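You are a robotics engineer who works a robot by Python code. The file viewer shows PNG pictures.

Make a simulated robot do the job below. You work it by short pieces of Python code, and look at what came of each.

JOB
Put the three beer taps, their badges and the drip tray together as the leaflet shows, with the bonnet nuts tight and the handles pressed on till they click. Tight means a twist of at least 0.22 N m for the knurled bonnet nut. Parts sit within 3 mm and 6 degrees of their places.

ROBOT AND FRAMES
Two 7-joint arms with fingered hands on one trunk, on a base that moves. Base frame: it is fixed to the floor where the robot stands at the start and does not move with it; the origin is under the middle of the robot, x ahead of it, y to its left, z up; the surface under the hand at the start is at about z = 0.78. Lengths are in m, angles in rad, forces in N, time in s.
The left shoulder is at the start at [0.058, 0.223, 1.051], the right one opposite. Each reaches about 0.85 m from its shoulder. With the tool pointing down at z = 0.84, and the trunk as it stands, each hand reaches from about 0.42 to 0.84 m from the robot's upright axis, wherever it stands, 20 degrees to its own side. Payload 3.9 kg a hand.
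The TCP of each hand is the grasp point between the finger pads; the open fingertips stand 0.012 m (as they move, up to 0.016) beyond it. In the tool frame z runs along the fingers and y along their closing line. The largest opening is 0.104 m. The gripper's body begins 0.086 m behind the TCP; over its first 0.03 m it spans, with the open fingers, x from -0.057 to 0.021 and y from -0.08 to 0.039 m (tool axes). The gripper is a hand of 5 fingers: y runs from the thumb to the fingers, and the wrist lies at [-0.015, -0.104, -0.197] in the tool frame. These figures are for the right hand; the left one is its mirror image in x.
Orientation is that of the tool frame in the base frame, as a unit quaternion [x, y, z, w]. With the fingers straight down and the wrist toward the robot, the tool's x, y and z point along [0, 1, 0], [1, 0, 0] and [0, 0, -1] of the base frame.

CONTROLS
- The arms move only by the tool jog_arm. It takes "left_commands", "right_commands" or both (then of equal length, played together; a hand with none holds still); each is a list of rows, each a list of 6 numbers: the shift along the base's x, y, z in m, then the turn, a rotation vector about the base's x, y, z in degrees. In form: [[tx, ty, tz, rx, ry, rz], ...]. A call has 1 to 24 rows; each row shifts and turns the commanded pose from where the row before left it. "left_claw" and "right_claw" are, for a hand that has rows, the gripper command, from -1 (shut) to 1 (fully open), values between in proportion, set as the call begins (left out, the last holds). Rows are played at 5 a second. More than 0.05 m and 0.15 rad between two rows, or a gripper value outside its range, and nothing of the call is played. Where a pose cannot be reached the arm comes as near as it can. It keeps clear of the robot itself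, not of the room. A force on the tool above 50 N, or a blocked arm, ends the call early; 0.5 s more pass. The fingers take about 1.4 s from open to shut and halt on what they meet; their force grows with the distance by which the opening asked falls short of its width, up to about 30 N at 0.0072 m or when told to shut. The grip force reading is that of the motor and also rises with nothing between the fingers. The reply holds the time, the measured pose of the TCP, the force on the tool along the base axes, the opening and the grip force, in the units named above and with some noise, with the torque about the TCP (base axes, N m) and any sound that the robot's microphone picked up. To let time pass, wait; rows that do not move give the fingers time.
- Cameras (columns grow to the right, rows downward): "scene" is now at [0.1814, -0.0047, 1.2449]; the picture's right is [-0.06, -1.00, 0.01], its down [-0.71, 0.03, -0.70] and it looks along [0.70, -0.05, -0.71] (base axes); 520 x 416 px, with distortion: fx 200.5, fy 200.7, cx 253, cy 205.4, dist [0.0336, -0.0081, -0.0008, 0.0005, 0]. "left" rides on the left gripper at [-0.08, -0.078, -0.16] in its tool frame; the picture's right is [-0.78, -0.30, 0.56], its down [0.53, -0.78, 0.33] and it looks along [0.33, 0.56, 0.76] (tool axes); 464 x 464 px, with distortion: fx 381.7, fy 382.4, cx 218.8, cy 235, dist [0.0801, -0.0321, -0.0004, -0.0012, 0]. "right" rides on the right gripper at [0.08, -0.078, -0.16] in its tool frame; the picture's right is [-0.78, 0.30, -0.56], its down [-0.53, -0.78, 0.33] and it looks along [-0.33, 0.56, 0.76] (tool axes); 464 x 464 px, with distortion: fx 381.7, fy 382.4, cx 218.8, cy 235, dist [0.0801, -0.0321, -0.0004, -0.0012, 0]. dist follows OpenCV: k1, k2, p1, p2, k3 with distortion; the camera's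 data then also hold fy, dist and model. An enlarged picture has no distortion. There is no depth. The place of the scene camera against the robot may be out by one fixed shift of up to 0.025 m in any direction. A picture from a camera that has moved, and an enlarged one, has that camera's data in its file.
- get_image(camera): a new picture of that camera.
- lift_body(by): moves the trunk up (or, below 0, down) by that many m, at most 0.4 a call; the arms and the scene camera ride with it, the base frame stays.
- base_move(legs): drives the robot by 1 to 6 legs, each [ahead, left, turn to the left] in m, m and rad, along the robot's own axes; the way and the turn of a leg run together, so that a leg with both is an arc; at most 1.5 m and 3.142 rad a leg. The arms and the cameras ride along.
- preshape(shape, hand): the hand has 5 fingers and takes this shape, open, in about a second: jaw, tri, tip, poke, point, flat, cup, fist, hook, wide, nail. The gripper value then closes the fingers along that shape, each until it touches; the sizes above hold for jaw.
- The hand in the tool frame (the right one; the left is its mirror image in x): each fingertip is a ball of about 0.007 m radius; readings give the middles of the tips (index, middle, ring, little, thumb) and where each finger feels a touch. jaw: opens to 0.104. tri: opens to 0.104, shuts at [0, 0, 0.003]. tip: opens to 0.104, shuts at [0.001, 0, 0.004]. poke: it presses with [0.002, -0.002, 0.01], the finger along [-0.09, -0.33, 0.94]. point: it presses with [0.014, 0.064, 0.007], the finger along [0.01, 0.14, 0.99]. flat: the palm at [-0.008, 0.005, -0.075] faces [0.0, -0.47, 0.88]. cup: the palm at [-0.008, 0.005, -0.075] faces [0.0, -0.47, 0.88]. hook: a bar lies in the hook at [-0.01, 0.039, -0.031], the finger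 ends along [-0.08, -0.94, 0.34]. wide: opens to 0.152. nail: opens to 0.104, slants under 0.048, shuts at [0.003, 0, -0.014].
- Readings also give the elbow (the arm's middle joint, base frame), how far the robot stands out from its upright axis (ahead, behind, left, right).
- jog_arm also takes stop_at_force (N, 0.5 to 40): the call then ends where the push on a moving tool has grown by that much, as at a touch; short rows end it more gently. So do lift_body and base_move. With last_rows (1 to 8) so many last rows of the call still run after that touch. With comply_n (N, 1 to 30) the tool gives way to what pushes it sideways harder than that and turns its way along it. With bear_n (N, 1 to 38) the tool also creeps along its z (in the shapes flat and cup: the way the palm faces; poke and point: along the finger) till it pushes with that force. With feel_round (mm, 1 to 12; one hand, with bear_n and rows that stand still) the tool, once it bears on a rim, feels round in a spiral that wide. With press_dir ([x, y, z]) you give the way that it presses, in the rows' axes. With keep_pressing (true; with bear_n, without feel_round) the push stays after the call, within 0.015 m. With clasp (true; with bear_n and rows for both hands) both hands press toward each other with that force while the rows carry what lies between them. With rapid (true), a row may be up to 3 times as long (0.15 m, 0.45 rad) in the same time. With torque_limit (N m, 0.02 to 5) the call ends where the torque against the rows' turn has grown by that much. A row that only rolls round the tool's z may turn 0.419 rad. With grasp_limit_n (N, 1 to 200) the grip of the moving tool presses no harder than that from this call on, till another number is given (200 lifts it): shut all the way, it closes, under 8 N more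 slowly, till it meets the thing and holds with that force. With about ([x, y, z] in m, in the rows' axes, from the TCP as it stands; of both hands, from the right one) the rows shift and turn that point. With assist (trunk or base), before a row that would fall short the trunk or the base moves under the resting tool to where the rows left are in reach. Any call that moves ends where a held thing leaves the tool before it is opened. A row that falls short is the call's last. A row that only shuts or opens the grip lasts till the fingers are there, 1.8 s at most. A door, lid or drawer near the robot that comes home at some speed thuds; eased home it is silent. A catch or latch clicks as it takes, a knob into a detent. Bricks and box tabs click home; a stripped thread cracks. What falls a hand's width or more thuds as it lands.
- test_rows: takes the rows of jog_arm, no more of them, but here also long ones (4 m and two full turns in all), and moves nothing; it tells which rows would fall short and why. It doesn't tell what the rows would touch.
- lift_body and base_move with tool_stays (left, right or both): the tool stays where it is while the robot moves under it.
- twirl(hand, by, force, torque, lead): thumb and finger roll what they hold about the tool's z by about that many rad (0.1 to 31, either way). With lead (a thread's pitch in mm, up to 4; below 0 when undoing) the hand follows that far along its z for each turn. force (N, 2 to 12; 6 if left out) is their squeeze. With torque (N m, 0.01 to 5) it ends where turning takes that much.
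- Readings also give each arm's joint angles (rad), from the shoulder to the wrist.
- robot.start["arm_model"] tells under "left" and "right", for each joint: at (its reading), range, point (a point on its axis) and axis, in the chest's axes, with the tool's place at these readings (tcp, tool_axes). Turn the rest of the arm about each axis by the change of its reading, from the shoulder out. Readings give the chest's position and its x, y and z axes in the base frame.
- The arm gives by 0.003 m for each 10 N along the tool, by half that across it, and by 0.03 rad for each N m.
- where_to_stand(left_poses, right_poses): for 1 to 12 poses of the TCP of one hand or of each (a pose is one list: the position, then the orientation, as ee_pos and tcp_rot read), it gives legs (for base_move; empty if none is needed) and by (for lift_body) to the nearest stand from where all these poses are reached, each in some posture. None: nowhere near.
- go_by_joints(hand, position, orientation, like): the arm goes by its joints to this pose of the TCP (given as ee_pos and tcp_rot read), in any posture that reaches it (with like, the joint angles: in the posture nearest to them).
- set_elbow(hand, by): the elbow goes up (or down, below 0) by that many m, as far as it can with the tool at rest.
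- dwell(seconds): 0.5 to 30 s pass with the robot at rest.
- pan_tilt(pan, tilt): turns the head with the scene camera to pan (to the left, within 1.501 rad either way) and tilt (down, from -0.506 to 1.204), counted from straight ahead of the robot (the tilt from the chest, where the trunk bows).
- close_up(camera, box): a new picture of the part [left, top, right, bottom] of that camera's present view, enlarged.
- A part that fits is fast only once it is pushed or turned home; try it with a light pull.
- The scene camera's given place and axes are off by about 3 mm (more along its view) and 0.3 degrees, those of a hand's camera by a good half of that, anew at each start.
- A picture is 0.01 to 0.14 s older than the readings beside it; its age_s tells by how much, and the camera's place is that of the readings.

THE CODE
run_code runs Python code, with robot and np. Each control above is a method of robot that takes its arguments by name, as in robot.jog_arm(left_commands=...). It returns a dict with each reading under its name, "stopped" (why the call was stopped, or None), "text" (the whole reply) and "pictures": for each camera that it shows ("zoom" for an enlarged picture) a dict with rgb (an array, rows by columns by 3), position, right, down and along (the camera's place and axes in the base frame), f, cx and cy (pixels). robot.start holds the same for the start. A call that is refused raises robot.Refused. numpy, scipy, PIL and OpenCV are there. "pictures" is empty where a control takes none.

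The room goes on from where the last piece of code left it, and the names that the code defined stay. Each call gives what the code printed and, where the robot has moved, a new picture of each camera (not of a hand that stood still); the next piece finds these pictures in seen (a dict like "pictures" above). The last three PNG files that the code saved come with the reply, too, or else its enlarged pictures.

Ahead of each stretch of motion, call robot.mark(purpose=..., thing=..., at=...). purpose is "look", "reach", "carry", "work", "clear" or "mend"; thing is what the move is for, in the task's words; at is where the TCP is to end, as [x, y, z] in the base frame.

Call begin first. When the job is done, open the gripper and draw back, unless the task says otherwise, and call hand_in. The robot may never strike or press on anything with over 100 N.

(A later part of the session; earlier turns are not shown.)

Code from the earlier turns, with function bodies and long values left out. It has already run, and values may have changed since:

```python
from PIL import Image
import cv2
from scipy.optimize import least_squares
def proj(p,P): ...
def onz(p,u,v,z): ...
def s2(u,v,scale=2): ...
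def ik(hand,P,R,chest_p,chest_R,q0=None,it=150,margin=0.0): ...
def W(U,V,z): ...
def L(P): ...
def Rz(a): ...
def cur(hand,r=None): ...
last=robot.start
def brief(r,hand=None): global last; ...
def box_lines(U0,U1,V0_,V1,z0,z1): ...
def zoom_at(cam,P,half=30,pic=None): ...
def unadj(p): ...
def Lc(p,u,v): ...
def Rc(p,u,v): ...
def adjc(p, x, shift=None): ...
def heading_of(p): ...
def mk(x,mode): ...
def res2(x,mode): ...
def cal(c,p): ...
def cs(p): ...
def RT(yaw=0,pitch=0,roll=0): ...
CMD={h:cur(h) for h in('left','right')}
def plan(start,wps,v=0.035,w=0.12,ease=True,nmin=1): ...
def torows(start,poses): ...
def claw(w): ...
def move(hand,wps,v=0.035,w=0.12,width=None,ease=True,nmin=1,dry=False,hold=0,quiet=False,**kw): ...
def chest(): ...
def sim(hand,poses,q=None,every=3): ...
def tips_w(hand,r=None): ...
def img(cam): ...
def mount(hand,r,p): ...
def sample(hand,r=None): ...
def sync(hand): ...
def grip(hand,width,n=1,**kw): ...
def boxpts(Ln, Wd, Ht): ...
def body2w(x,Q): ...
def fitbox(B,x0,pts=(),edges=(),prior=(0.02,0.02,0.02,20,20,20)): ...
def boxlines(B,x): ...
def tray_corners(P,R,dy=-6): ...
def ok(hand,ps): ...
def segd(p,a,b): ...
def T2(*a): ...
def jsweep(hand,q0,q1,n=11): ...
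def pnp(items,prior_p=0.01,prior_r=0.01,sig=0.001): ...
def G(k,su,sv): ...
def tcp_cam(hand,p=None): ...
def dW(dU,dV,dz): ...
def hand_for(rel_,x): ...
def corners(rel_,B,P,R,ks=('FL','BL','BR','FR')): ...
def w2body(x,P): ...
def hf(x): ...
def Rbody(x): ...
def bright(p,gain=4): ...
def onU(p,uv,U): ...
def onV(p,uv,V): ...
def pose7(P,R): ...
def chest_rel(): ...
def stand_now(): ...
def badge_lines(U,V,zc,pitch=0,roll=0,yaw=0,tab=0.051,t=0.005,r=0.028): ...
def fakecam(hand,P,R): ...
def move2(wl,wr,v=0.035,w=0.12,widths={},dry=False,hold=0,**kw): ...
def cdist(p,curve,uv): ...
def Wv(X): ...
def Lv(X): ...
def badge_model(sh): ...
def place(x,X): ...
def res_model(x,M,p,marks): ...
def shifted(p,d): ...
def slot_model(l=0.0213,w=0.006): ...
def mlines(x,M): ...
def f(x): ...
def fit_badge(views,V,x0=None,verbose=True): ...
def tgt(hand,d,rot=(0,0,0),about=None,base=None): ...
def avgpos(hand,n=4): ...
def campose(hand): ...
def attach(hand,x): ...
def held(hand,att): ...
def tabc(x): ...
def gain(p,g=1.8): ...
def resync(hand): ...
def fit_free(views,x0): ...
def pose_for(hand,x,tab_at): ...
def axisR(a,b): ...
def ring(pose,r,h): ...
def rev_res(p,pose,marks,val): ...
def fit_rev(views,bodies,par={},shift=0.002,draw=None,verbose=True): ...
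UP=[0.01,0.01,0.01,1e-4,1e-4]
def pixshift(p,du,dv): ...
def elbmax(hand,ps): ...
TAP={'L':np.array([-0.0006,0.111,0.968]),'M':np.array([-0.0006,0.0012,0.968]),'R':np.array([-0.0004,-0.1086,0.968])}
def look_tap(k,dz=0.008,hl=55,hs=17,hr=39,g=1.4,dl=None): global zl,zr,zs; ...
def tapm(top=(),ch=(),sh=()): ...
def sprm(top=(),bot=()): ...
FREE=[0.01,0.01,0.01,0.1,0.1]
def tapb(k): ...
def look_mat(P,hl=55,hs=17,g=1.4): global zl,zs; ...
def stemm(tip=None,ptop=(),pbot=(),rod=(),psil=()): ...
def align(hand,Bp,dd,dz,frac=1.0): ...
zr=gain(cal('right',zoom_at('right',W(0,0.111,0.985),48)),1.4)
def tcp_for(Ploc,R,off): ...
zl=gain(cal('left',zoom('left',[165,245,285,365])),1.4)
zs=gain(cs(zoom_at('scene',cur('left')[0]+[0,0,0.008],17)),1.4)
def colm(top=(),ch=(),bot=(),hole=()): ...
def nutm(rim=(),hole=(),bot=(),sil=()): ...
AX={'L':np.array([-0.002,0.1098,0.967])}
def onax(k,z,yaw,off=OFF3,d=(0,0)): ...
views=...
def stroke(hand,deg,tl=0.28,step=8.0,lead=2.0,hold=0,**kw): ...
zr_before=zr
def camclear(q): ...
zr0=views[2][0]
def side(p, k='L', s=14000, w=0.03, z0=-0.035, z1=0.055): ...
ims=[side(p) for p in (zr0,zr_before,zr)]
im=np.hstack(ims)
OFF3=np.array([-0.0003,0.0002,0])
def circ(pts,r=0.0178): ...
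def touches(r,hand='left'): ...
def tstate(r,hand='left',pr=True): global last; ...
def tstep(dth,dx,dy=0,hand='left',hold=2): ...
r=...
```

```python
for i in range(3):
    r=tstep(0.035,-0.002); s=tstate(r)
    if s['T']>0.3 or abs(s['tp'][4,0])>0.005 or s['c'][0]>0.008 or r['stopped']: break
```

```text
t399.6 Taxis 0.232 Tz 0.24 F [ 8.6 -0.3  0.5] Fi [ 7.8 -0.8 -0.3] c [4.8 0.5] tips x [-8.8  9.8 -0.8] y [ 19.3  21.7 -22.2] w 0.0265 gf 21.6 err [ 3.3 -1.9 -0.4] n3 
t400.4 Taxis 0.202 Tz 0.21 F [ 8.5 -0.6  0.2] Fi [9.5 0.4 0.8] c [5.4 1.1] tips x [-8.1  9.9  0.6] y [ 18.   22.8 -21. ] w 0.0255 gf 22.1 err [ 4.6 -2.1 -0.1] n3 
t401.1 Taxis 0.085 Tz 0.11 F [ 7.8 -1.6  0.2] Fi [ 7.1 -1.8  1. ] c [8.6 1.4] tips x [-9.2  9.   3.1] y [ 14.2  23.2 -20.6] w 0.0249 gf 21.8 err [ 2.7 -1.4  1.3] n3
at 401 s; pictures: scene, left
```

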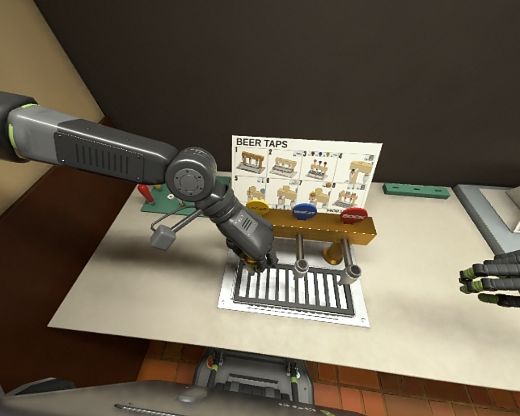

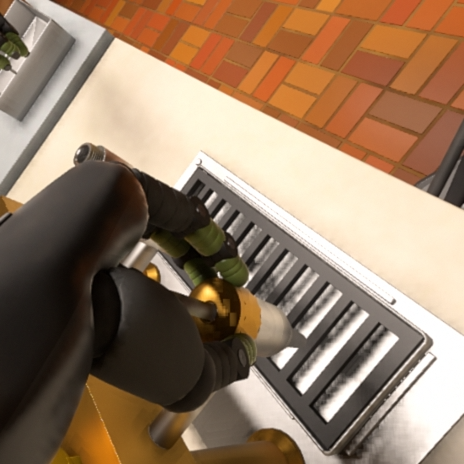

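```python
robot.mark(purpose='work',thing='left bonnet nut',at=list(map(float,onax('L',0.974,-100)[0])))
r=robot.jog_arm(left_commands=[[0]*6],left_claw=claw(0.05)); tstate(r)
OFF3=np.array([-0.003,-0.0005,0])
r=move('left',[onax('L',0.974,-100,OFF3)],v=0.01,w=0.1)
r=robot.jog_arm(left_commands=[[0]*6]*3,left_claw=-1,grasp_limit_n=22); s=tstate(r)
r=stroke('left',24,tl=0.3,step=2.0,lead=0); s=tstate(r)
```

```text
t404.1 Taxis 0.010 Tz 0.01 F [ 0.3 -0.3  0.3] Fi [1.3 0.7 0.2] c [0. 0.] tips x [-9.3  9.  -0.6] y [ 31.5  31.9 -32.9] w 0.0504 gf 0.1 err [ 2.7 -1.2  1.3] n0 
t=405.3 stop=None
 left UVz=[0.     0.1089 0.9732] zaxis=[-0.001  0.004 -1.   ] yaw=-100.0 F=[0.4 0.6 0.2] T=[-0.02 -0.01  0.  ] w=0.0504 gf=0.1 q=[ 1.92  0.64 -2.06  2.22  1.88 -0.57 -0.4 ]
  | left joints allow a turn about the tool's z of: [3.142, -0.175]
  meas-cmd [-0.0014  0.0005 -0.0008] 0.26
t407.3 Taxis -0.040 Tz -0.04 F [ 0.  -0.3 -0. ] Fi [-0.  -0.7  0.2] c [-0.5 -1. ] tips x [-8.9  9.4  1.2] y [ 20.4  19.6 -23.5] w 0.0262 gf 22.3 err [-1.2 -0.3  0.9] n3 
t=409.8 stop=stopped in row 8 (left hand): the torque grew by the amount asked; the commanded pose is now the measured one
 left UVz=[0.0013 0.1104 0.9742] zaxis=[ 0.006 -0.002 -1.   ] yaw=-111.9 F=[ 0.4 -2.3  0.5] T=[-0.02  0.02  0.32] w=0.0260 gf=22.5 q=[ 1.82  0.63 -1.96  2.14  2.03 -0.72 -0.73]
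  | left_touch: [[-0.0074, 0.0179, 0.0041], [0.0069, 0.0154, 0.0037], -, -, [-0.0013, -0.0183, 0.0021]]
  | left joints allow a turn about the tool's z of: [2.967, -0.349]
  | stopped in row 8 (left hand): the torque grew by the amount asked; the commanded pose is now the measured one
t409.8 Taxis 0.315 Tz 0.32 F [ 1.2  2.  -0.5] Fi [ 1.2  2.  -0.5] c [-2.6  0.2] tips x [-7.7  9.4 -2.7] y [ 21.   19.6 -22.9] w 0.0260 gf 22.5 err [0. 0. 0.] n3 stopped in row 8 (left hand): the torque grew by the amount asked; the commanded pose is now the measured one
at 410 s; pictures: scene, left
```

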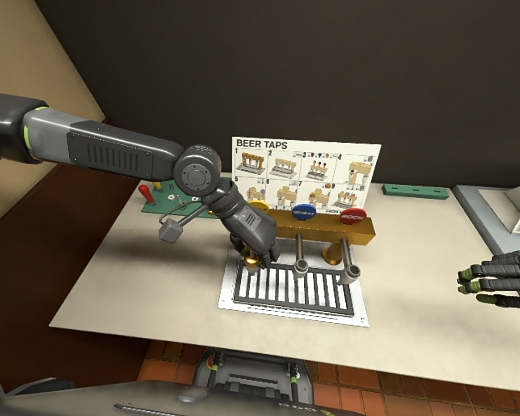

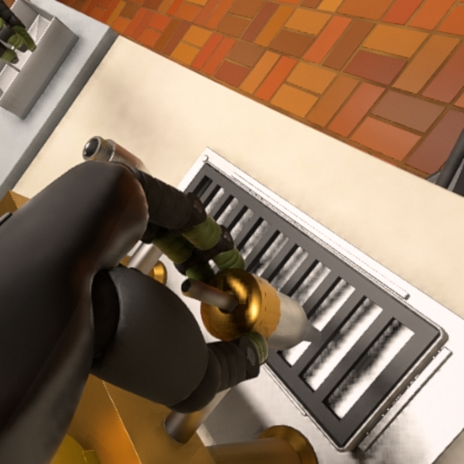

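```python
resync('left')
robot.mark(purpose='clear',thing='left bonnet nut',at=list(map(float,W(0.0,0.115,1.035))))
Pc=L(CMD['left'][0])
up=[(W(Pc[0],Pc[1],0.99),CMD['left'][1]),(W(0.005,0.113,1.02),RT(-100)),(W(0.04,0.14,1.045),RT(-85))]
ps=plan(CMD['left'],up,0.025,0.12); print(ok('left',ps)); elbmax('left',ps)
r=robot.jog_arm(left_commands=[[0]*6],left_claw=claw(0.052),grasp_limit_n=4); tstate(r)
r=move('left',up,v=0.025)
brief(robot.preshape(shape='tip',hand='left'),'left')
SPB=(0.3945,0.3733)
wp=[(W(0.14,0.22,1.035),RT(-65)),(W(0.27,0.31,0.98),RT(-42)),(W(0.37,0.365,0.89),RT(-26)),(W(*SPB,0.828),RT(-24))]
ps=plan(CMD['left'],wp,0.035,0.12); print(len(ps),ok('left',ps)); elbmax('left',ps); sim('left',ps,every=3)
```

```text
True
elbow V max 0.524 (worst posture 0.537)
t411.6 Taxis 0.040 Tz 0.04 F [0.4 0.4 0.2] Fi [-0.3 -0.5 -0.2] c [0. 0.] tips x [-8.7  7.2  0.4] y [ 32.9  33.4 -34.6] w 0.0522 gf 0.1 err [-0.2 -0.8  0.2] n0 
t=413.4 stop=None
 left UVz=[0.0406 0.1387 1.0452] zaxis=[ 0.  0. -1.] yaw=-85.4 F=[-0.3  0.5  0. ] T=[ 0.02 -0.02  0.  ] w=0.0522 gf=0.0 q=[ 2.1   0.78 -1.99  2.21  1.99 -0.69 -0.26]
  | left joints allow a turn about the tool's z of: [3.142, -0.349]
  meas-cmd [ 0.0006 -0.0013  0.0002] 0.4
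t=414.3 stop=None
 left UVz=[0.0403 0.1384 1.0453] zaxis=[ 0.002 -0.    -1.   ] yaw=-85.5 F=[ 0.2 -0.4  0.1] T=[0.   0.01 0.02] w=0.0985 gf=0.0 q=[ 2.1   0.78 -1.99  2.21  1.99 -0.69 -0.26]
17 True
elbow V max 0.556 (worst posture 0.568)
0 0.0 [ 2.09  0.81 -2.01  2.19  1.98 -0.7  -0.26] tcp [0.052 0.15  1.045] elb [-0.053  0.531  1.309] wr [0.053 0.255 1.242]
3 0.0 [ 2.09  0.91 -2.07  2.03  1.95 -0.72 -0.25] tcp [0.124 0.208 1.037] elb [-0.072  0.553  1.296] wr [0.099 0.31  1.235]
6 0.0001 [ 2.03  0.91 -2.12  1.8   1.93 -0.69 -0.24] tcp [0.202 0.265 1.016] elb [-0.068  0.554  1.283] wr [0.153 0.359 1.213]
9 0.0001 [ 1.91  0.84 -2.15  1.53  1.94 -0.61 -0.21] tcp [0.278 0.315 0.975] elb [-0.043  0.538  1.263] wr [0.208 0.394 1.173]
12 0.0001 [ 1.7   0.7  -2.1   1.14  2.03 -0.56 -0.28] tcp [0.35  0.356 0.916] elb [-0.004  0.503  1.219] wr [0.267 0.421 1.113]
15 0.0001 [ 1.44  0.53 -1.97  0.72  2.16 -0.56 -0.47] tcp [0.391 0.373 0.84 ] elb [0.022 0.454 1.15 ] wr [0.302 0.429 1.037]
16 0.0002 [ 1.4   0.5  -1.94  0.65  2.18 -0.57 -0.52] tcp [0.395 0.373 0.828] elb [0.025 0.445 1.139] wr [0.305 0.429 1.025]
at 414 s; pictures: scene, left
```

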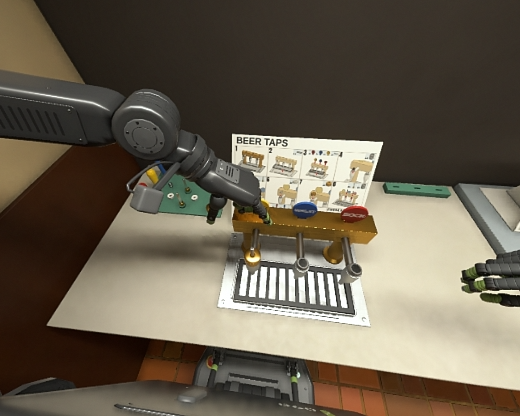

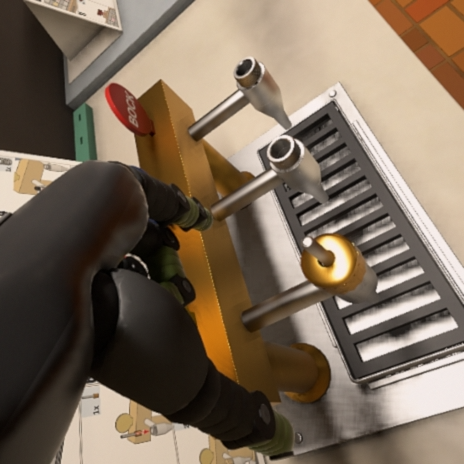

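```python
robot.mark(purpose='reach',thing='spring',at=list(map(float,W(*SPB,0.8045))))
wp=[(W(0.08,0.195,1.05),RT(-75)),(W(0.16,0.25,1.03),RT(-62)),(W(0.28,0.32,0.975),RT(-42)),(W(0.375,0.367,0.89),RT(-26)),(W(*SPB,0.828),RT(-24))]
ps=plan(CMD['left'],wp,0.035,0.12)
if ok('left',ps) and elbmax('left',ps)<0.605:
    r=move('left',wp,width=0.028)
    look_mat((*SPB,0.797))
print(FREE,UP)
print(np.round(last['left_fingertips'],4))
```

```text
elbow V max 0.565 (worst posture 0.575)
t=418.2 stop=None
 left UVz=[0.3966 0.3734 0.8266] zaxis=[ 0.004  0.    -1.   ] yaw=-24.6 F=[-0.4 -0.  -0.3] T=[ 0.02 -0.   -0.02] w=0.0294 gf=0.0 q=[ 1.4   0.5  -1.91  0.66  2.15 -0.57 -0.52]
  | left joints allow a turn about the tool's z of: [0.175, 0.0]
  meas-cmd [ 0.0021  0.0001 -0.0014] 0.68
[0.01, 0.01, 0.01, 0.1, 0.1] [0.01, 0.01, 0.01, 0.0001, 0.0001]
[[ 0.      0.021   0.0046]
 [ 0.0086 -0.0033 -0.0472]
 [ 0.0245 -0.0067 -0.0539]
 [ 0.0373 -0.0079 -0.0623]
 [ 0.     -0.0215  0.0026]]
at 418 s; pictures: scene, left, zl.png, zs.png
```

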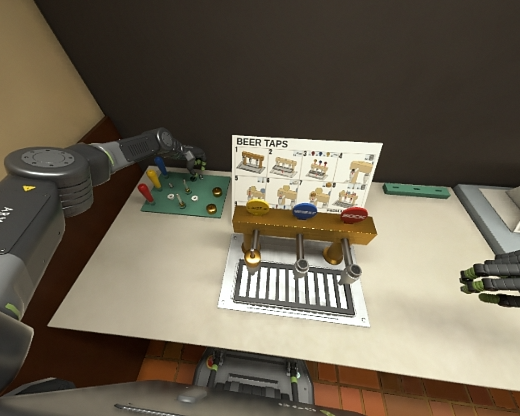

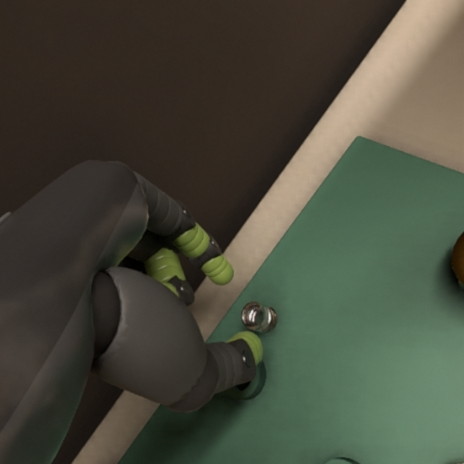

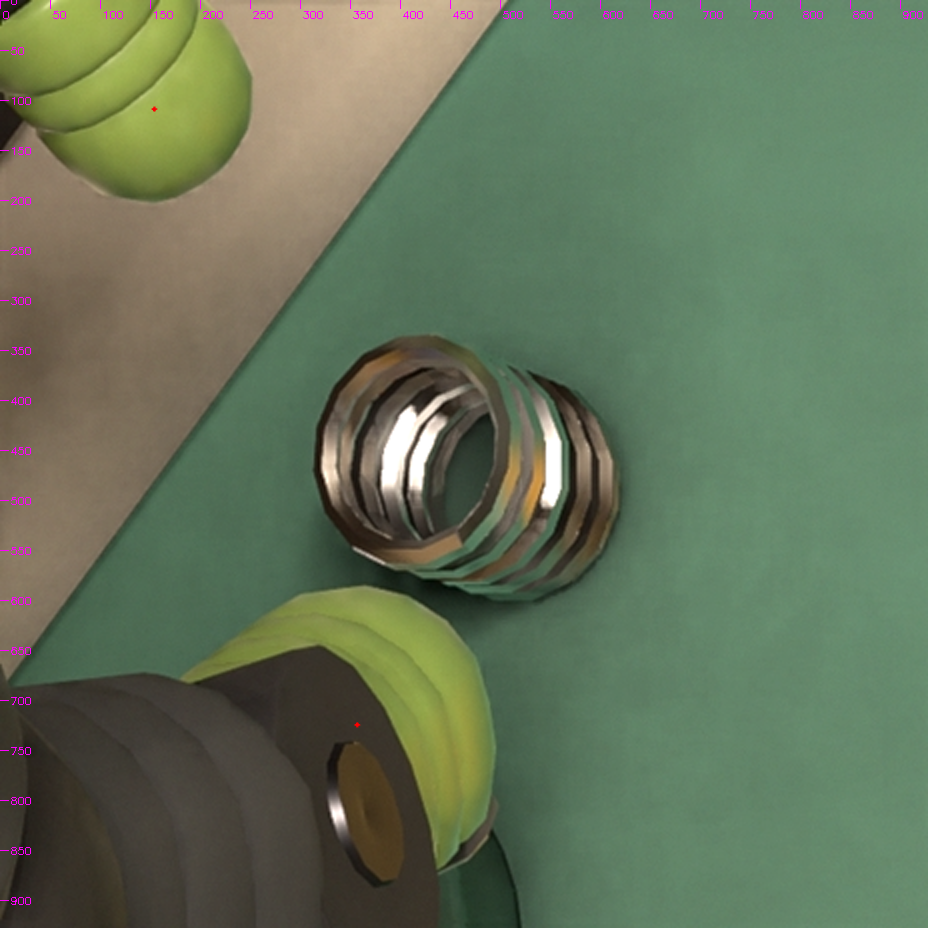

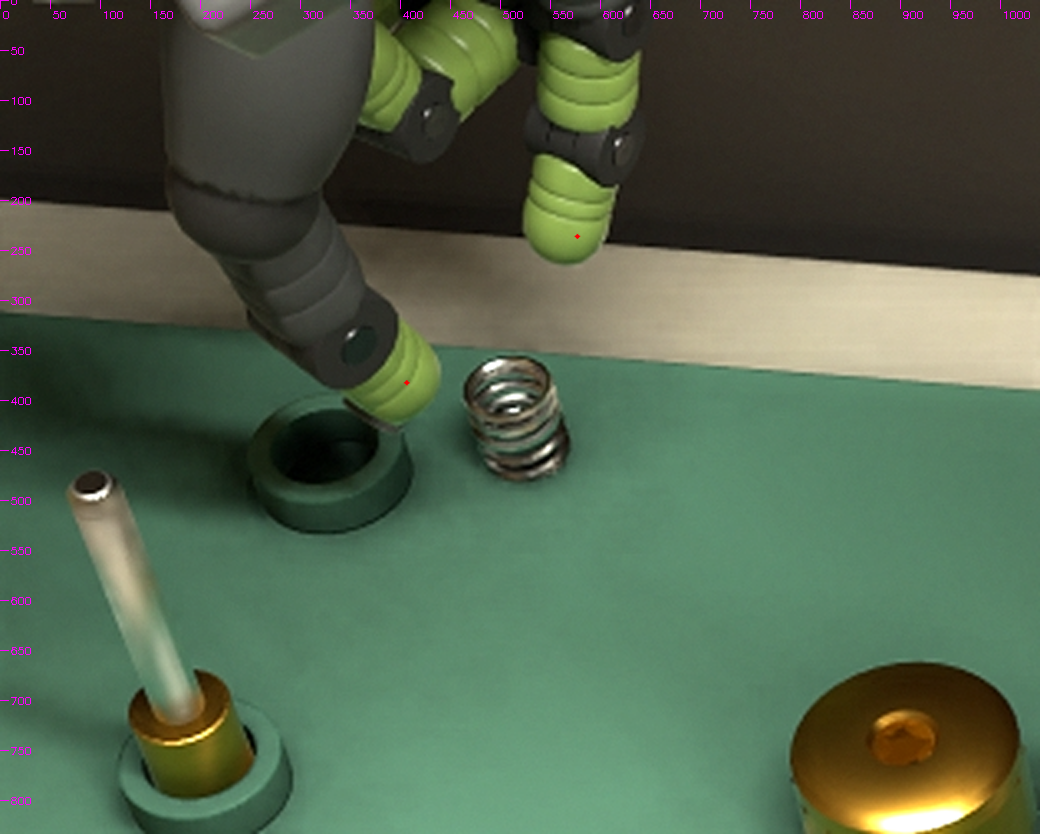

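```python
views=[(zl,{'s':sprm(top=[(420,335),(350,362),(317,430),(314,470),(330,525),(460,340+2)],bot=[(620,490),(600,420),(600,555),(550,597)])}),
(zs,{'s':sprm(top=[(464,390),(510,356),(552,382),(480,365)],bot=[(571,440),(530,480),(490,470)])})]
B,Pv,S=fit_rev(views,{'s':([*SPB,0.789,0,0],[0.01,0.01,0.0012,1e-4,1e-4])},draw=[0,1])
Pt=L(tcp_cam('left')[0]); print('tcp',Pt,'offset',np.round(B['s'][:3]-Pt,4), 'cmd',L(CMD['left'][0]))
```

```text
s [0.3935 0.372  0.7929] lean deg [ 0. -0.]
{} shifts [ 0.0005 -0.0011 -0.0001] rms 1.22
tcp [0.3956 0.3742 0.8283] offset [-0.0021 -0.0022 -0.0353] cmd [0.3945 0.3733 0.828 ]
at 418 s; pictures: f0.png, f1.png
```

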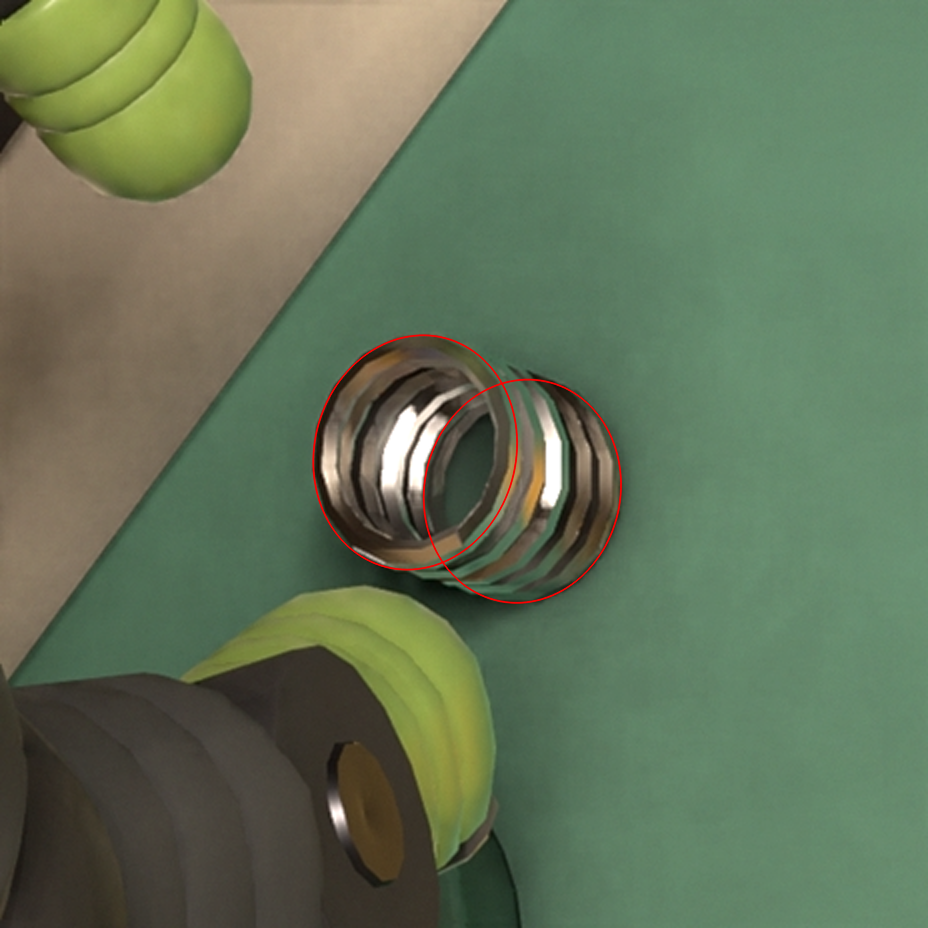

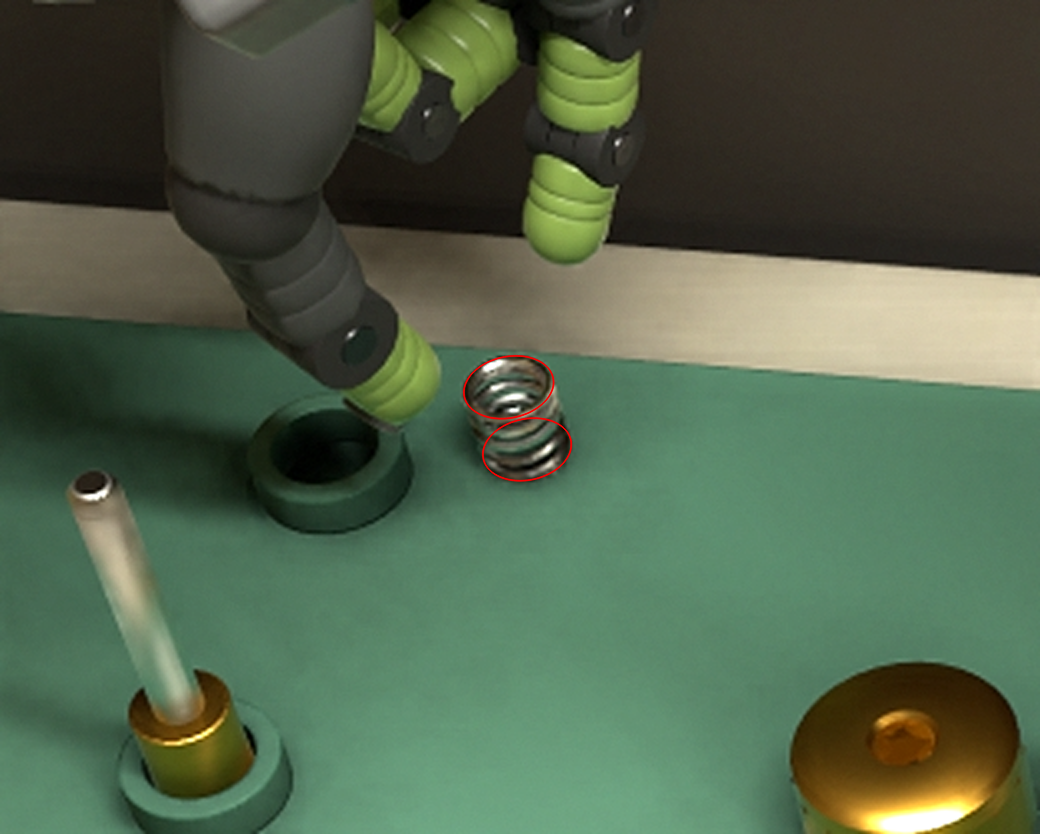

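```python
B,Pv,S=fit_rev(views,{'s':([*SPB,0.7902,0,0],[0.01,0.01,0.0001,1e-4,1e-4])})
d=B['s'][:2]-Pt[:2]; print(d)
r=move('left',[tgt('left',(d[0],d[1],-0.012)),tgt('left',(d[0],d[1],-0.0232))],v=0.008,stop_at_force=3)
if not r['stopped']:
    r=grip('left',0,n=1,grasp_limit_n=4)
print(np.round(last['left_fingertips'],4))
look_mat((*SPB,0.797))
```

```text
s [0.395  0.3726 0.7903] lean deg [ 0. -0.]
{} shifts [ 0.0003 -0.0015 -0.0009] rms 2.18
[-0.0006 -0.0017]
t=419.8 stop=None
 left UVz=[0.3943 0.3725 0.8052] zaxis=[ 0.004  0.    -1.   ] yaw=-24.6 F=[ 0.3 -0.2  0. ] T=[ 0.04 -0.01 -0.02] w=0.0294 gf=0.1 q=[ 1.33  0.47 -1.86  0.58  2.17 -0.56 -0.59]
  | left joints allow a turn about the tool's z of: [0.175, 0.0]
  meas-cmd [0.0004 0.0008 0.0004] 0.68
t=421.1 stop=None
 left UVz=[0.3943 0.3725 0.8052] zaxis=[ 0.005  0.003 -1.   ] yaw=-24.6 F=[-0.9  1.1  1.1] T=[ 0.01 -0.01  0.01] w=0.0108 gf=3.8 q=[ 1.33  0.47 -1.86  0.58  2.17 -0.56 -0.59]
  | left_mean force: [-0.09, -0.16, -0.02]
  | left_touch: [[0.0, 0.0063, 0.0041], -, -, -, [0.0014, -0.0093, 0.0026]]
  | right_mean force: [0.11, -0.12, 0.01]
  | left joints allow a turn about the tool's z of: [0.175, 0.0]
[[-0.0009  0.0104  0.0036]
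 [ 0.0091 -0.0039 -0.0505]
 [ 0.0254 -0.0074 -0.0583]
 [ 0.0362 -0.0086 -0.0639]
 [ 0.0001 -0.0149  0.0032]]
at 421 s; pictures: scene, left, zl.png, zs.png
```

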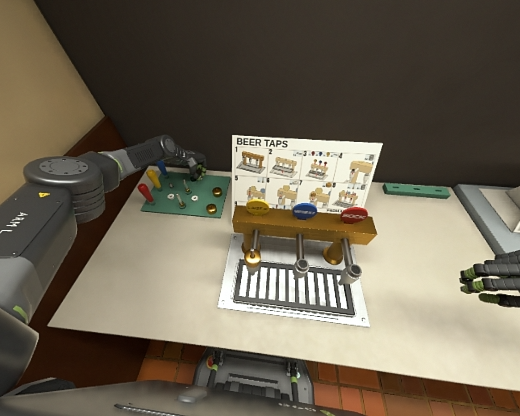

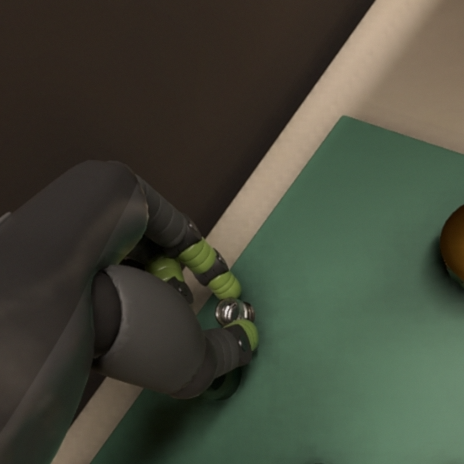

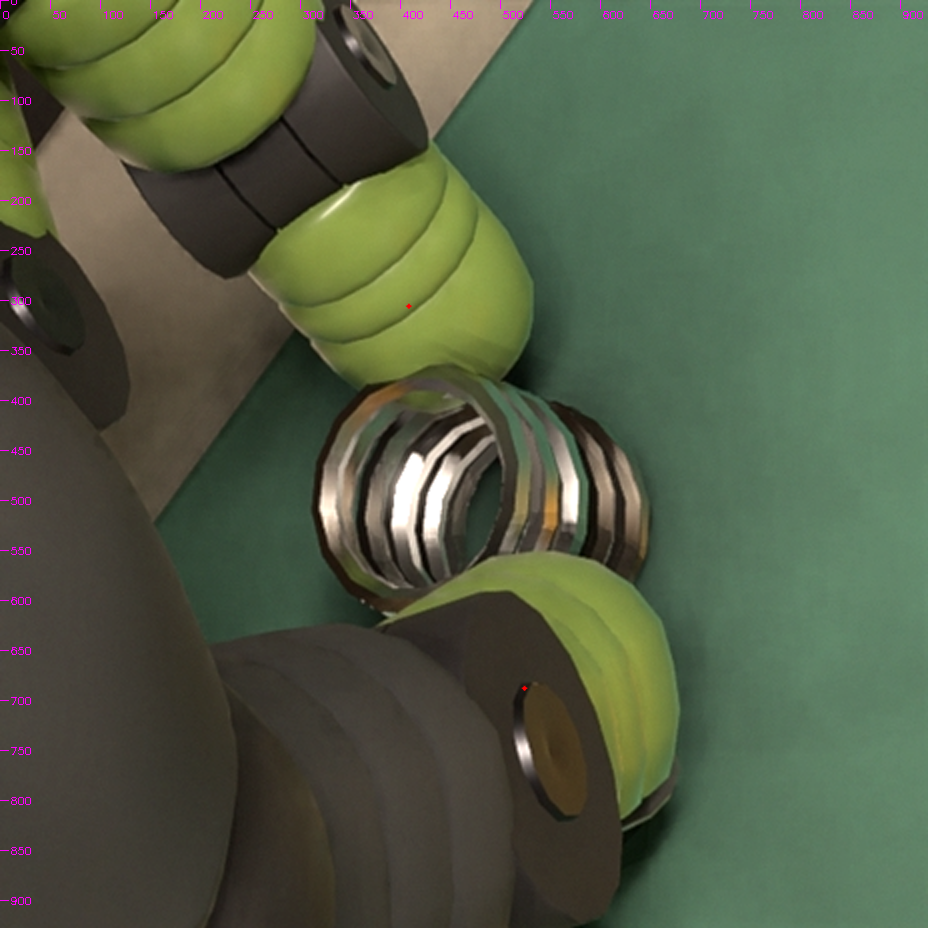

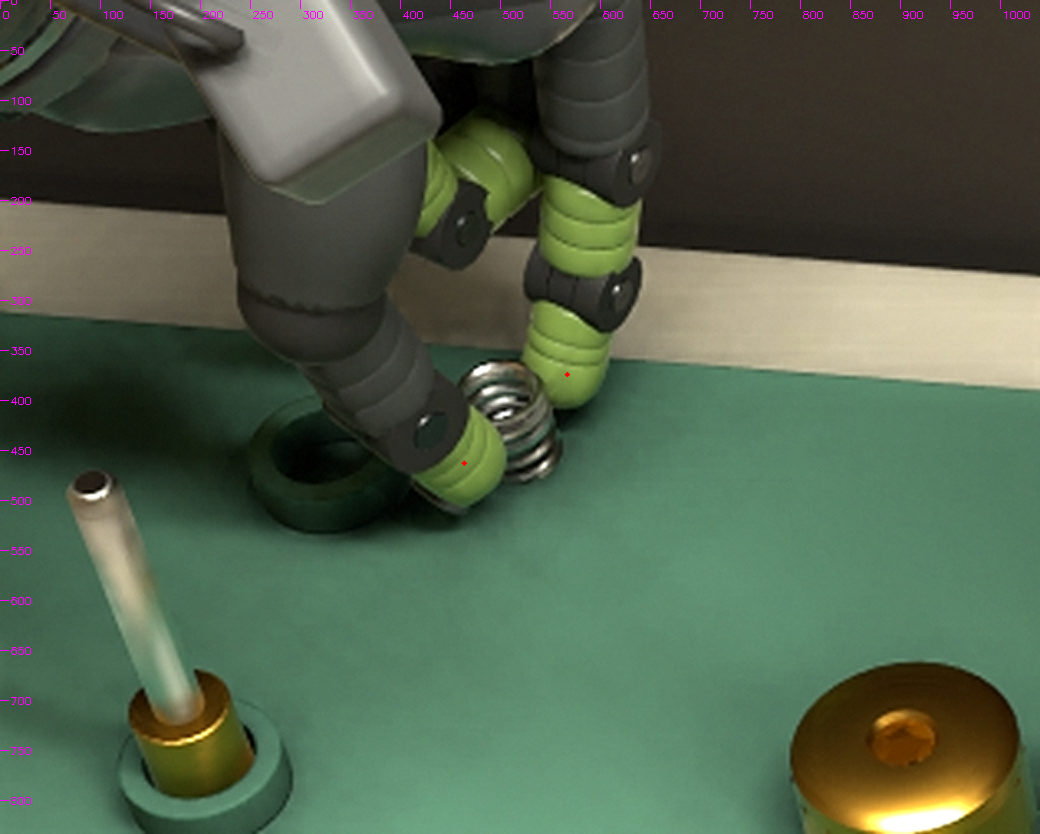

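```python
Pc=L(CMD['left'][0])
Rr=RT(-65); hov=tcp_for((*AX['R'][:2],0.992),Rr,(0,-0.002,0))
wp=[(W(Pc[0],Pc[1],0.83),CMD['left'][1]),(W(0.375,0.367,0.89),RT(-26)),(W(0.28,0.32,0.975),RT(-42)),(W(0.16,0.25,1.03),RT(-58)),(W(0.07,0.18,1.052),RT(-65)),(W(0.025,0.09,1.052),RT(-65)),(W(0.005,-0.02,1.04),RT(-65)),(W(-0.002,-0.095,1.015),Rr),(hov,Rr)]
ps=plan(CMD['left'],wp,0.035,0.12); print(len(ps))
sim('left',ps,every=4)
if ok('left',ps) and elbmax('left',ps)<0.605:
    robot.mark(purpose='carry',thing='spring',at=list(map(float,W(*AX['R'][:2],0.979))))
    r=move('left',wp)
    look_tap('R',dz=0.008,hl=55,hs=17,hr=50)
```

```text
25
0 0.0002 [ 1.37  0.49 -1.89  0.62  2.15 -0.57 -0.53] tcp [0.394 0.372 0.821] elb [0.024 0.442 1.132] wr [0.305 0.428 1.018]
4 0.0001 [ 1.71  0.74 -2.04  1.19  2.   -0.61 -0.31] tcp [0.34  0.352 0.932] elb [-0.013  0.513  1.223] wr [0.261 0.421 1.129]
8 0.0 [ 1.95  0.93 -2.08  1.7   1.9  -0.69 -0.23] tcp [0.231 0.293 1.002] elb [-0.065  0.556  1.268] wr [0.173 0.382 1.199]
12 0.0001 [ 2.11  0.98 -2.07  2.1   1.82 -0.73 -0.05] tcp [0.117 0.222 1.043] elb [-0.089  0.567  1.294] wr [0.08  0.321 1.24 ]
16 0.0001 [ 2.2   0.69 -2.04  2.33  1.53 -0.64  0.56] tcp [0.033 0.115 1.052] elb [-0.044  0.5    1.346] wr [0.002 0.216 1.249]
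20 0.0 [ 2.13  0.21 -1.91  2.17  1.3  -0.68  1.06] tcp [ 0.005 -0.02   1.04 ] elb [0.016 0.353 1.363] wr [-0.026  0.081  1.237]
24 0.0 [ 2.   -0.1  -1.92  1.93  1.17 -0.71  1.2 ] tcp [-0.001 -0.111  0.992] elb [0.034 0.252 1.325] wr [-0.032 -0.01   1.189]
elbow V max 0.567 (worst posture 0.576)
t=422.3 stop=stopped in row 4 (left hand): the held thing left the tool; the commanded pose is now the measured one
 left UVz=[0.3908 0.371  0.8525] zaxis=[-0.     0.004 -1.   ] yaw=-25.0 F=[ 1.1  0.6 -0.3] T=[ 0.    0.02 -0.03] w=0.0000 gf=1.2 q=[ 1.49  0.56 -2.    0.79  2.13 -0.56 -0.42]
  | left joints allow a turn about the tool's z of: [0.349, 0.0]
  | stopped in row 4 (left hand): the held thing left the tool; the commanded pose is now the measured one
  meas-cmd [0. 0. 0.] 0.0
at 422 s; pictures: scene, left, zl.png, zs.png, zr.png
```

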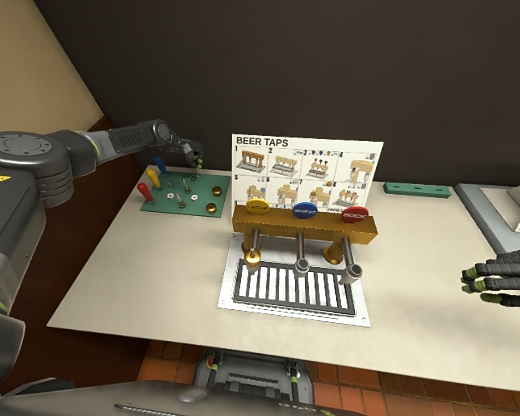

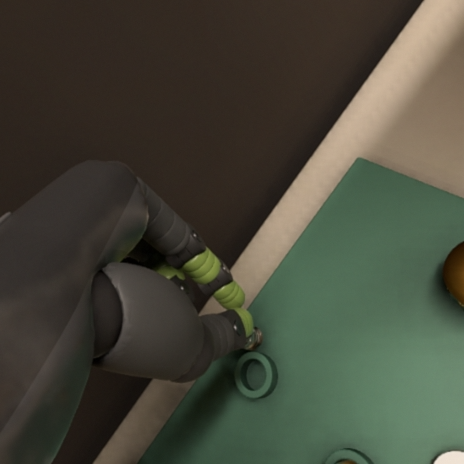

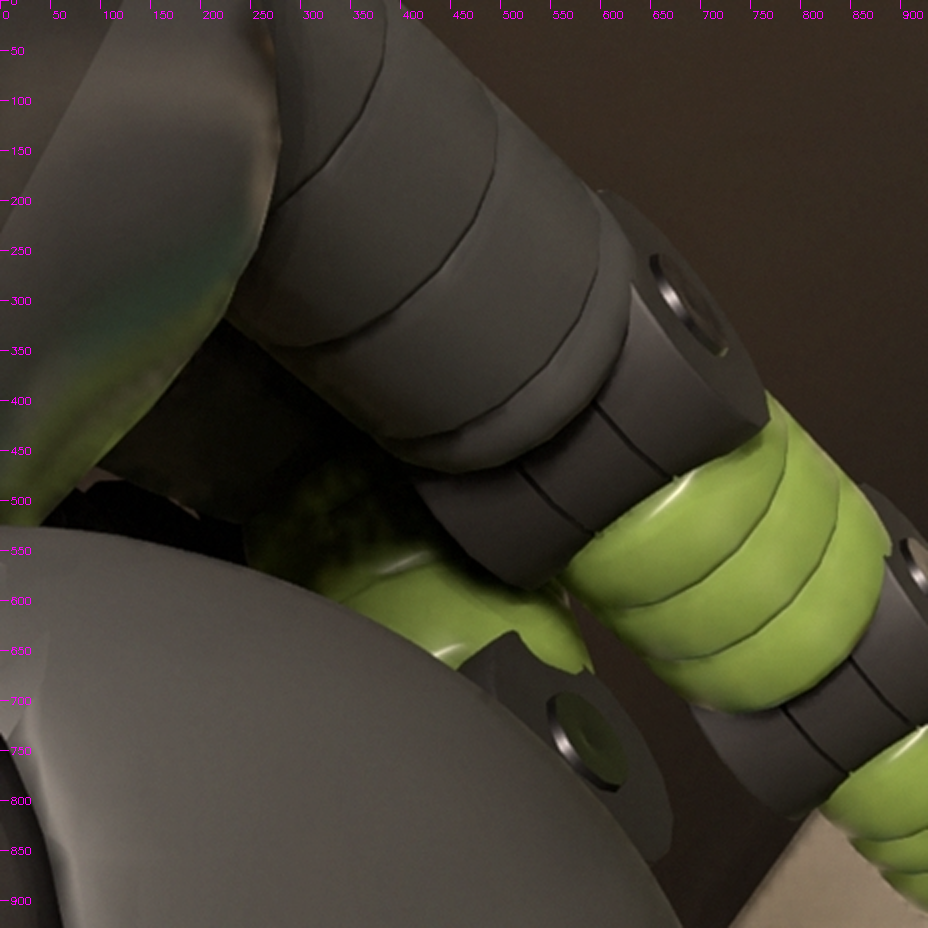

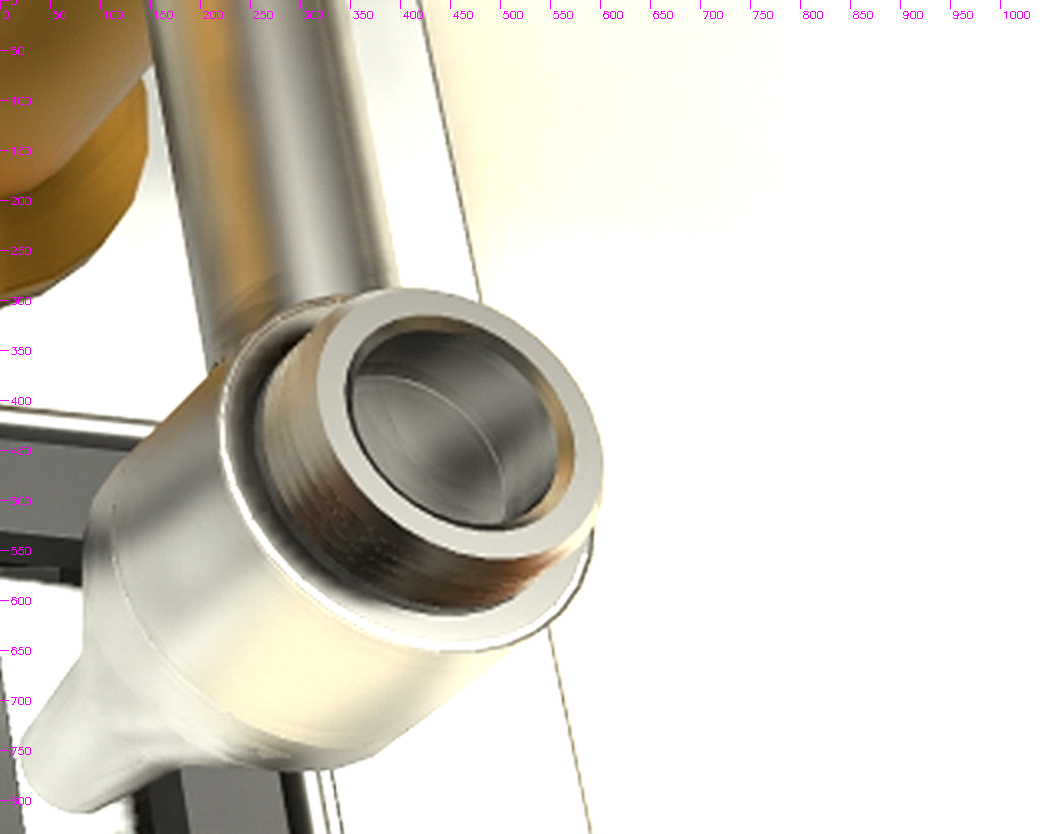

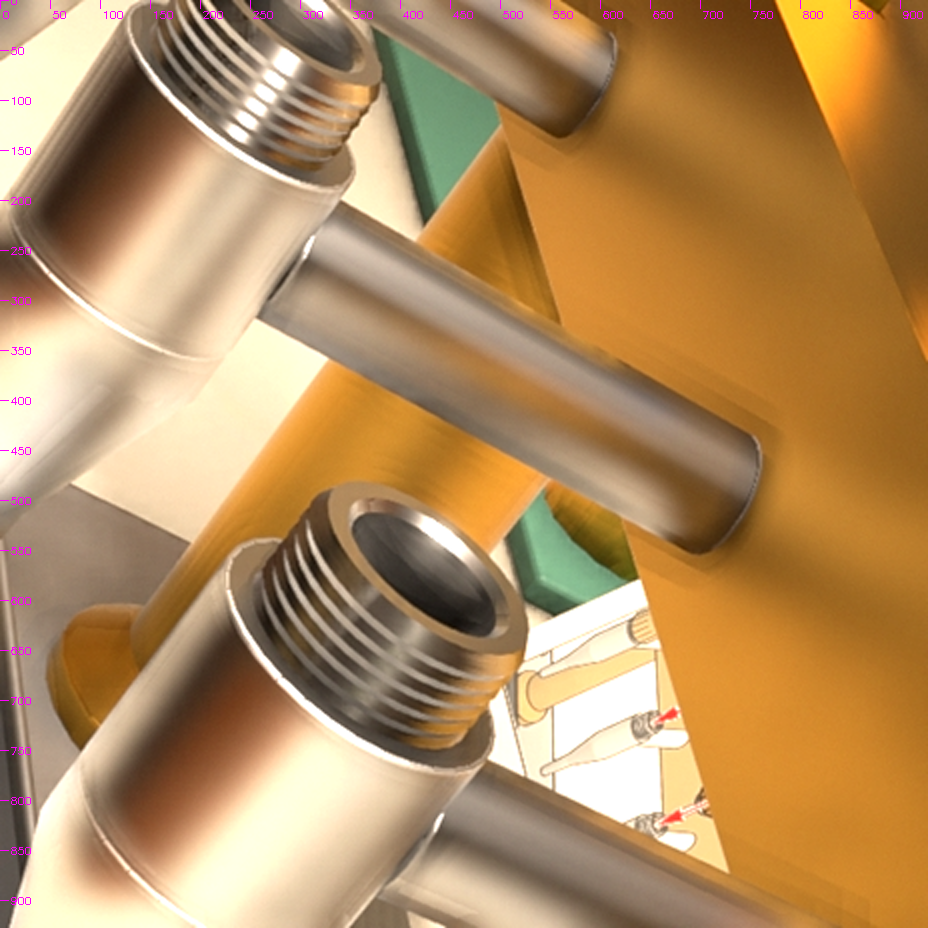

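```python
look_mat((0.402,0.39,0.797),hl=45,hs=12)
print(np.round(last['left_fingertips'],4))
```

```text
[[-0.0004  0.006   0.0038]
 [ 0.0072 -0.0035 -0.0478]
 [ 0.0241 -0.0075 -0.0553]
 [ 0.0363 -0.0084 -0.0619]
 [ 0.     -0.0091  0.0033]]
at 422 s; pictures: zl.png, zs.png
```

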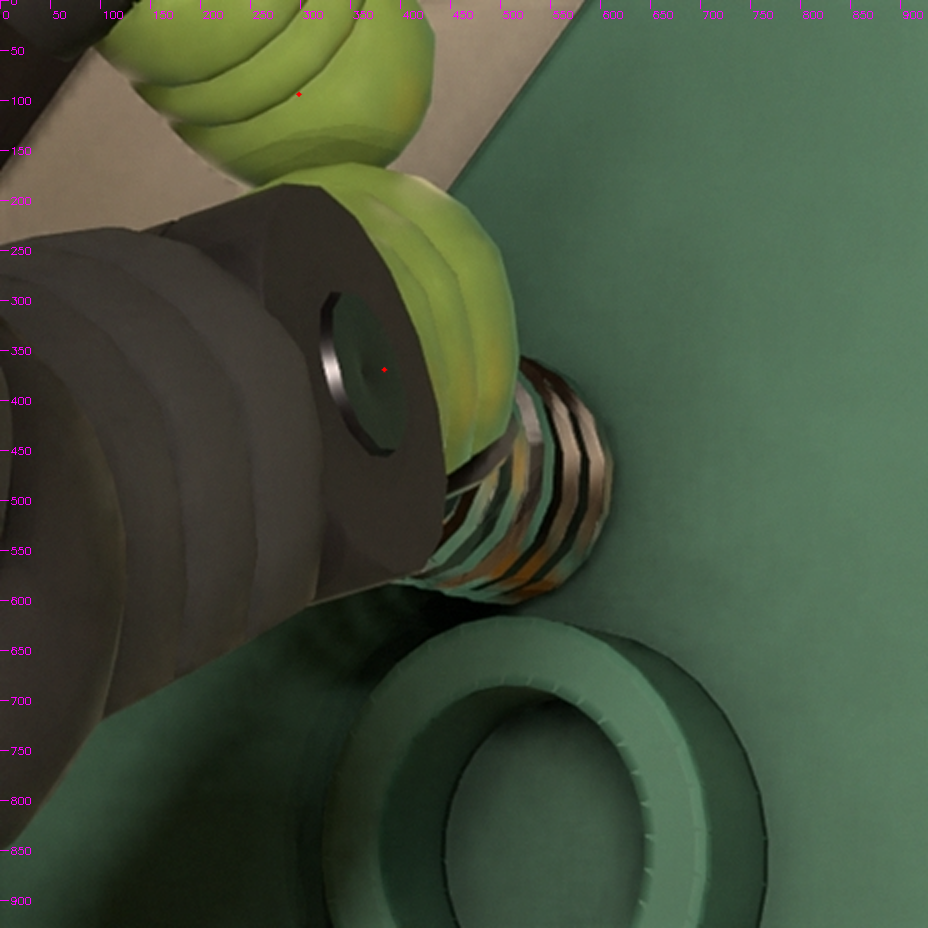

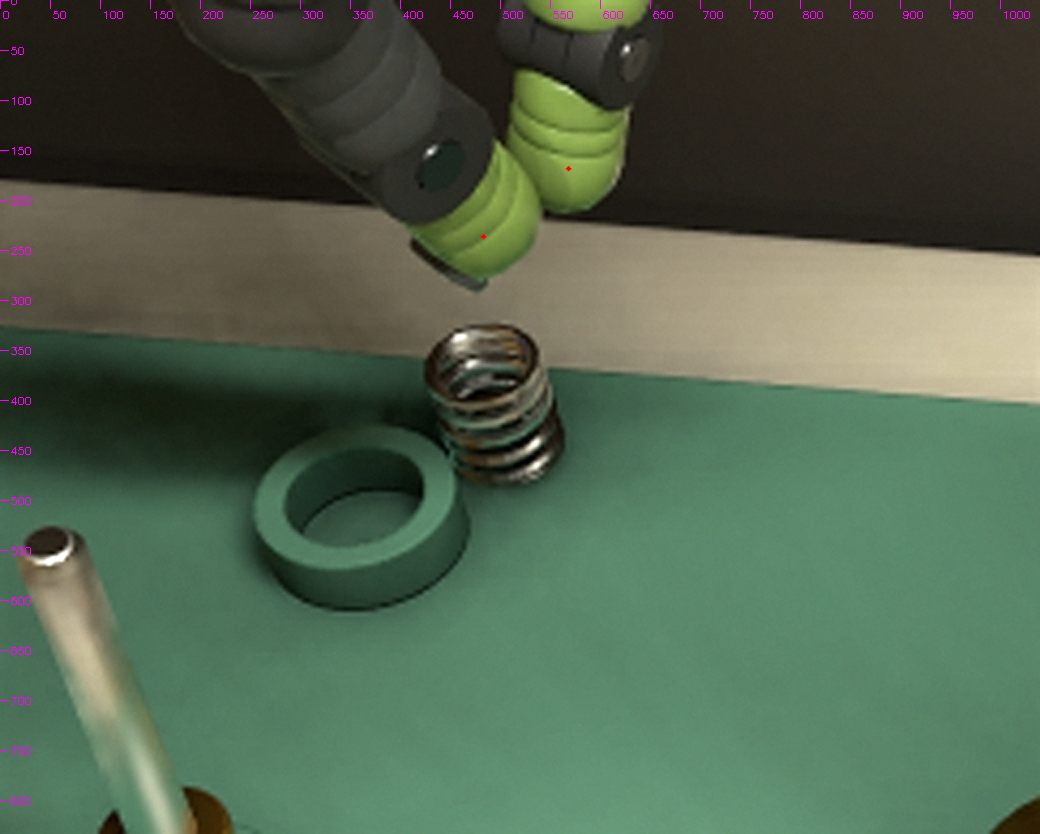

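```python
views=[(zl,{'s':sprm(bot=[(612,475),(595,410),(540,362),(590,555),(520,602)])}),
(zs,{'s':sprm(top=[(424,375),(490,323),(540,358),(450,335),(470,412)],bot=[(565,432),(510,485),(465,475),(550,467)])})]
B,Pv,S=fit_rev(views,{'s':([0.402,0.388,0.7895,0,0],[0.01,0.01,0.0003,1e-4,1e-4])},draw=[0,1])
pl=cal('left',robot.get_image(camera='left')['pictures']['left'])
for uv in [(420,2),(300,165),(160,357),(80,463)]:
    print([np.round(L(onz(pl,*uv,z)),4) for z in (0.781,0.785)])
# ring centre
print(np.round(L(onz(zl,*s2(520,855),0.797)),4), np.round(L(onz(zs,*s2(355,497),0.797)),4))
for yaw in (5,12,20):
    q,e=ik('left',W(0.402,0.388,0.805),RT(yaw),*chest(),np.array(last['left_joint angles']),80,0.0); print(yaw,np.round(q,2),round(e,4))
```

```text
s [0.4043 0.3901 0.7896] lean deg [-0.  0.]
{} shifts [ 0.0007 -0.0011 -0.001 ] rms 2.32
[array([0.4598, 0.1378, 0.781 ]), array([0.4569, 0.1411, 0.785 ])]
[array([0.4616, 0.2736, 0.781 ]), array([0.4587, 0.2746, 0.785 ])]
[array([0.4636, 0.4554, 0.781 ]), array([0.4606, 0.4532, 0.785 ])]
[array([0.4673, 0.5616, 0.781 ]), array([0.4642, 0.5576, 0.785 ])]
[0.3859 0.404  0.797 ] [0.3868 0.4054 0.797 ]
5 [ 1.54  0.37 -2.5   0.75  1.93 -0.34  0.58] 0.0001
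12 [ 1.56  0.34 -2.57  0.77  1.78 -0.37  0.88] 0.0002
20 [ 1.56  0.31 -2.57  0.76  1.65 -0.45  1.13] 0.0001
at 422 s; pictures: f0.png, f1.png
```

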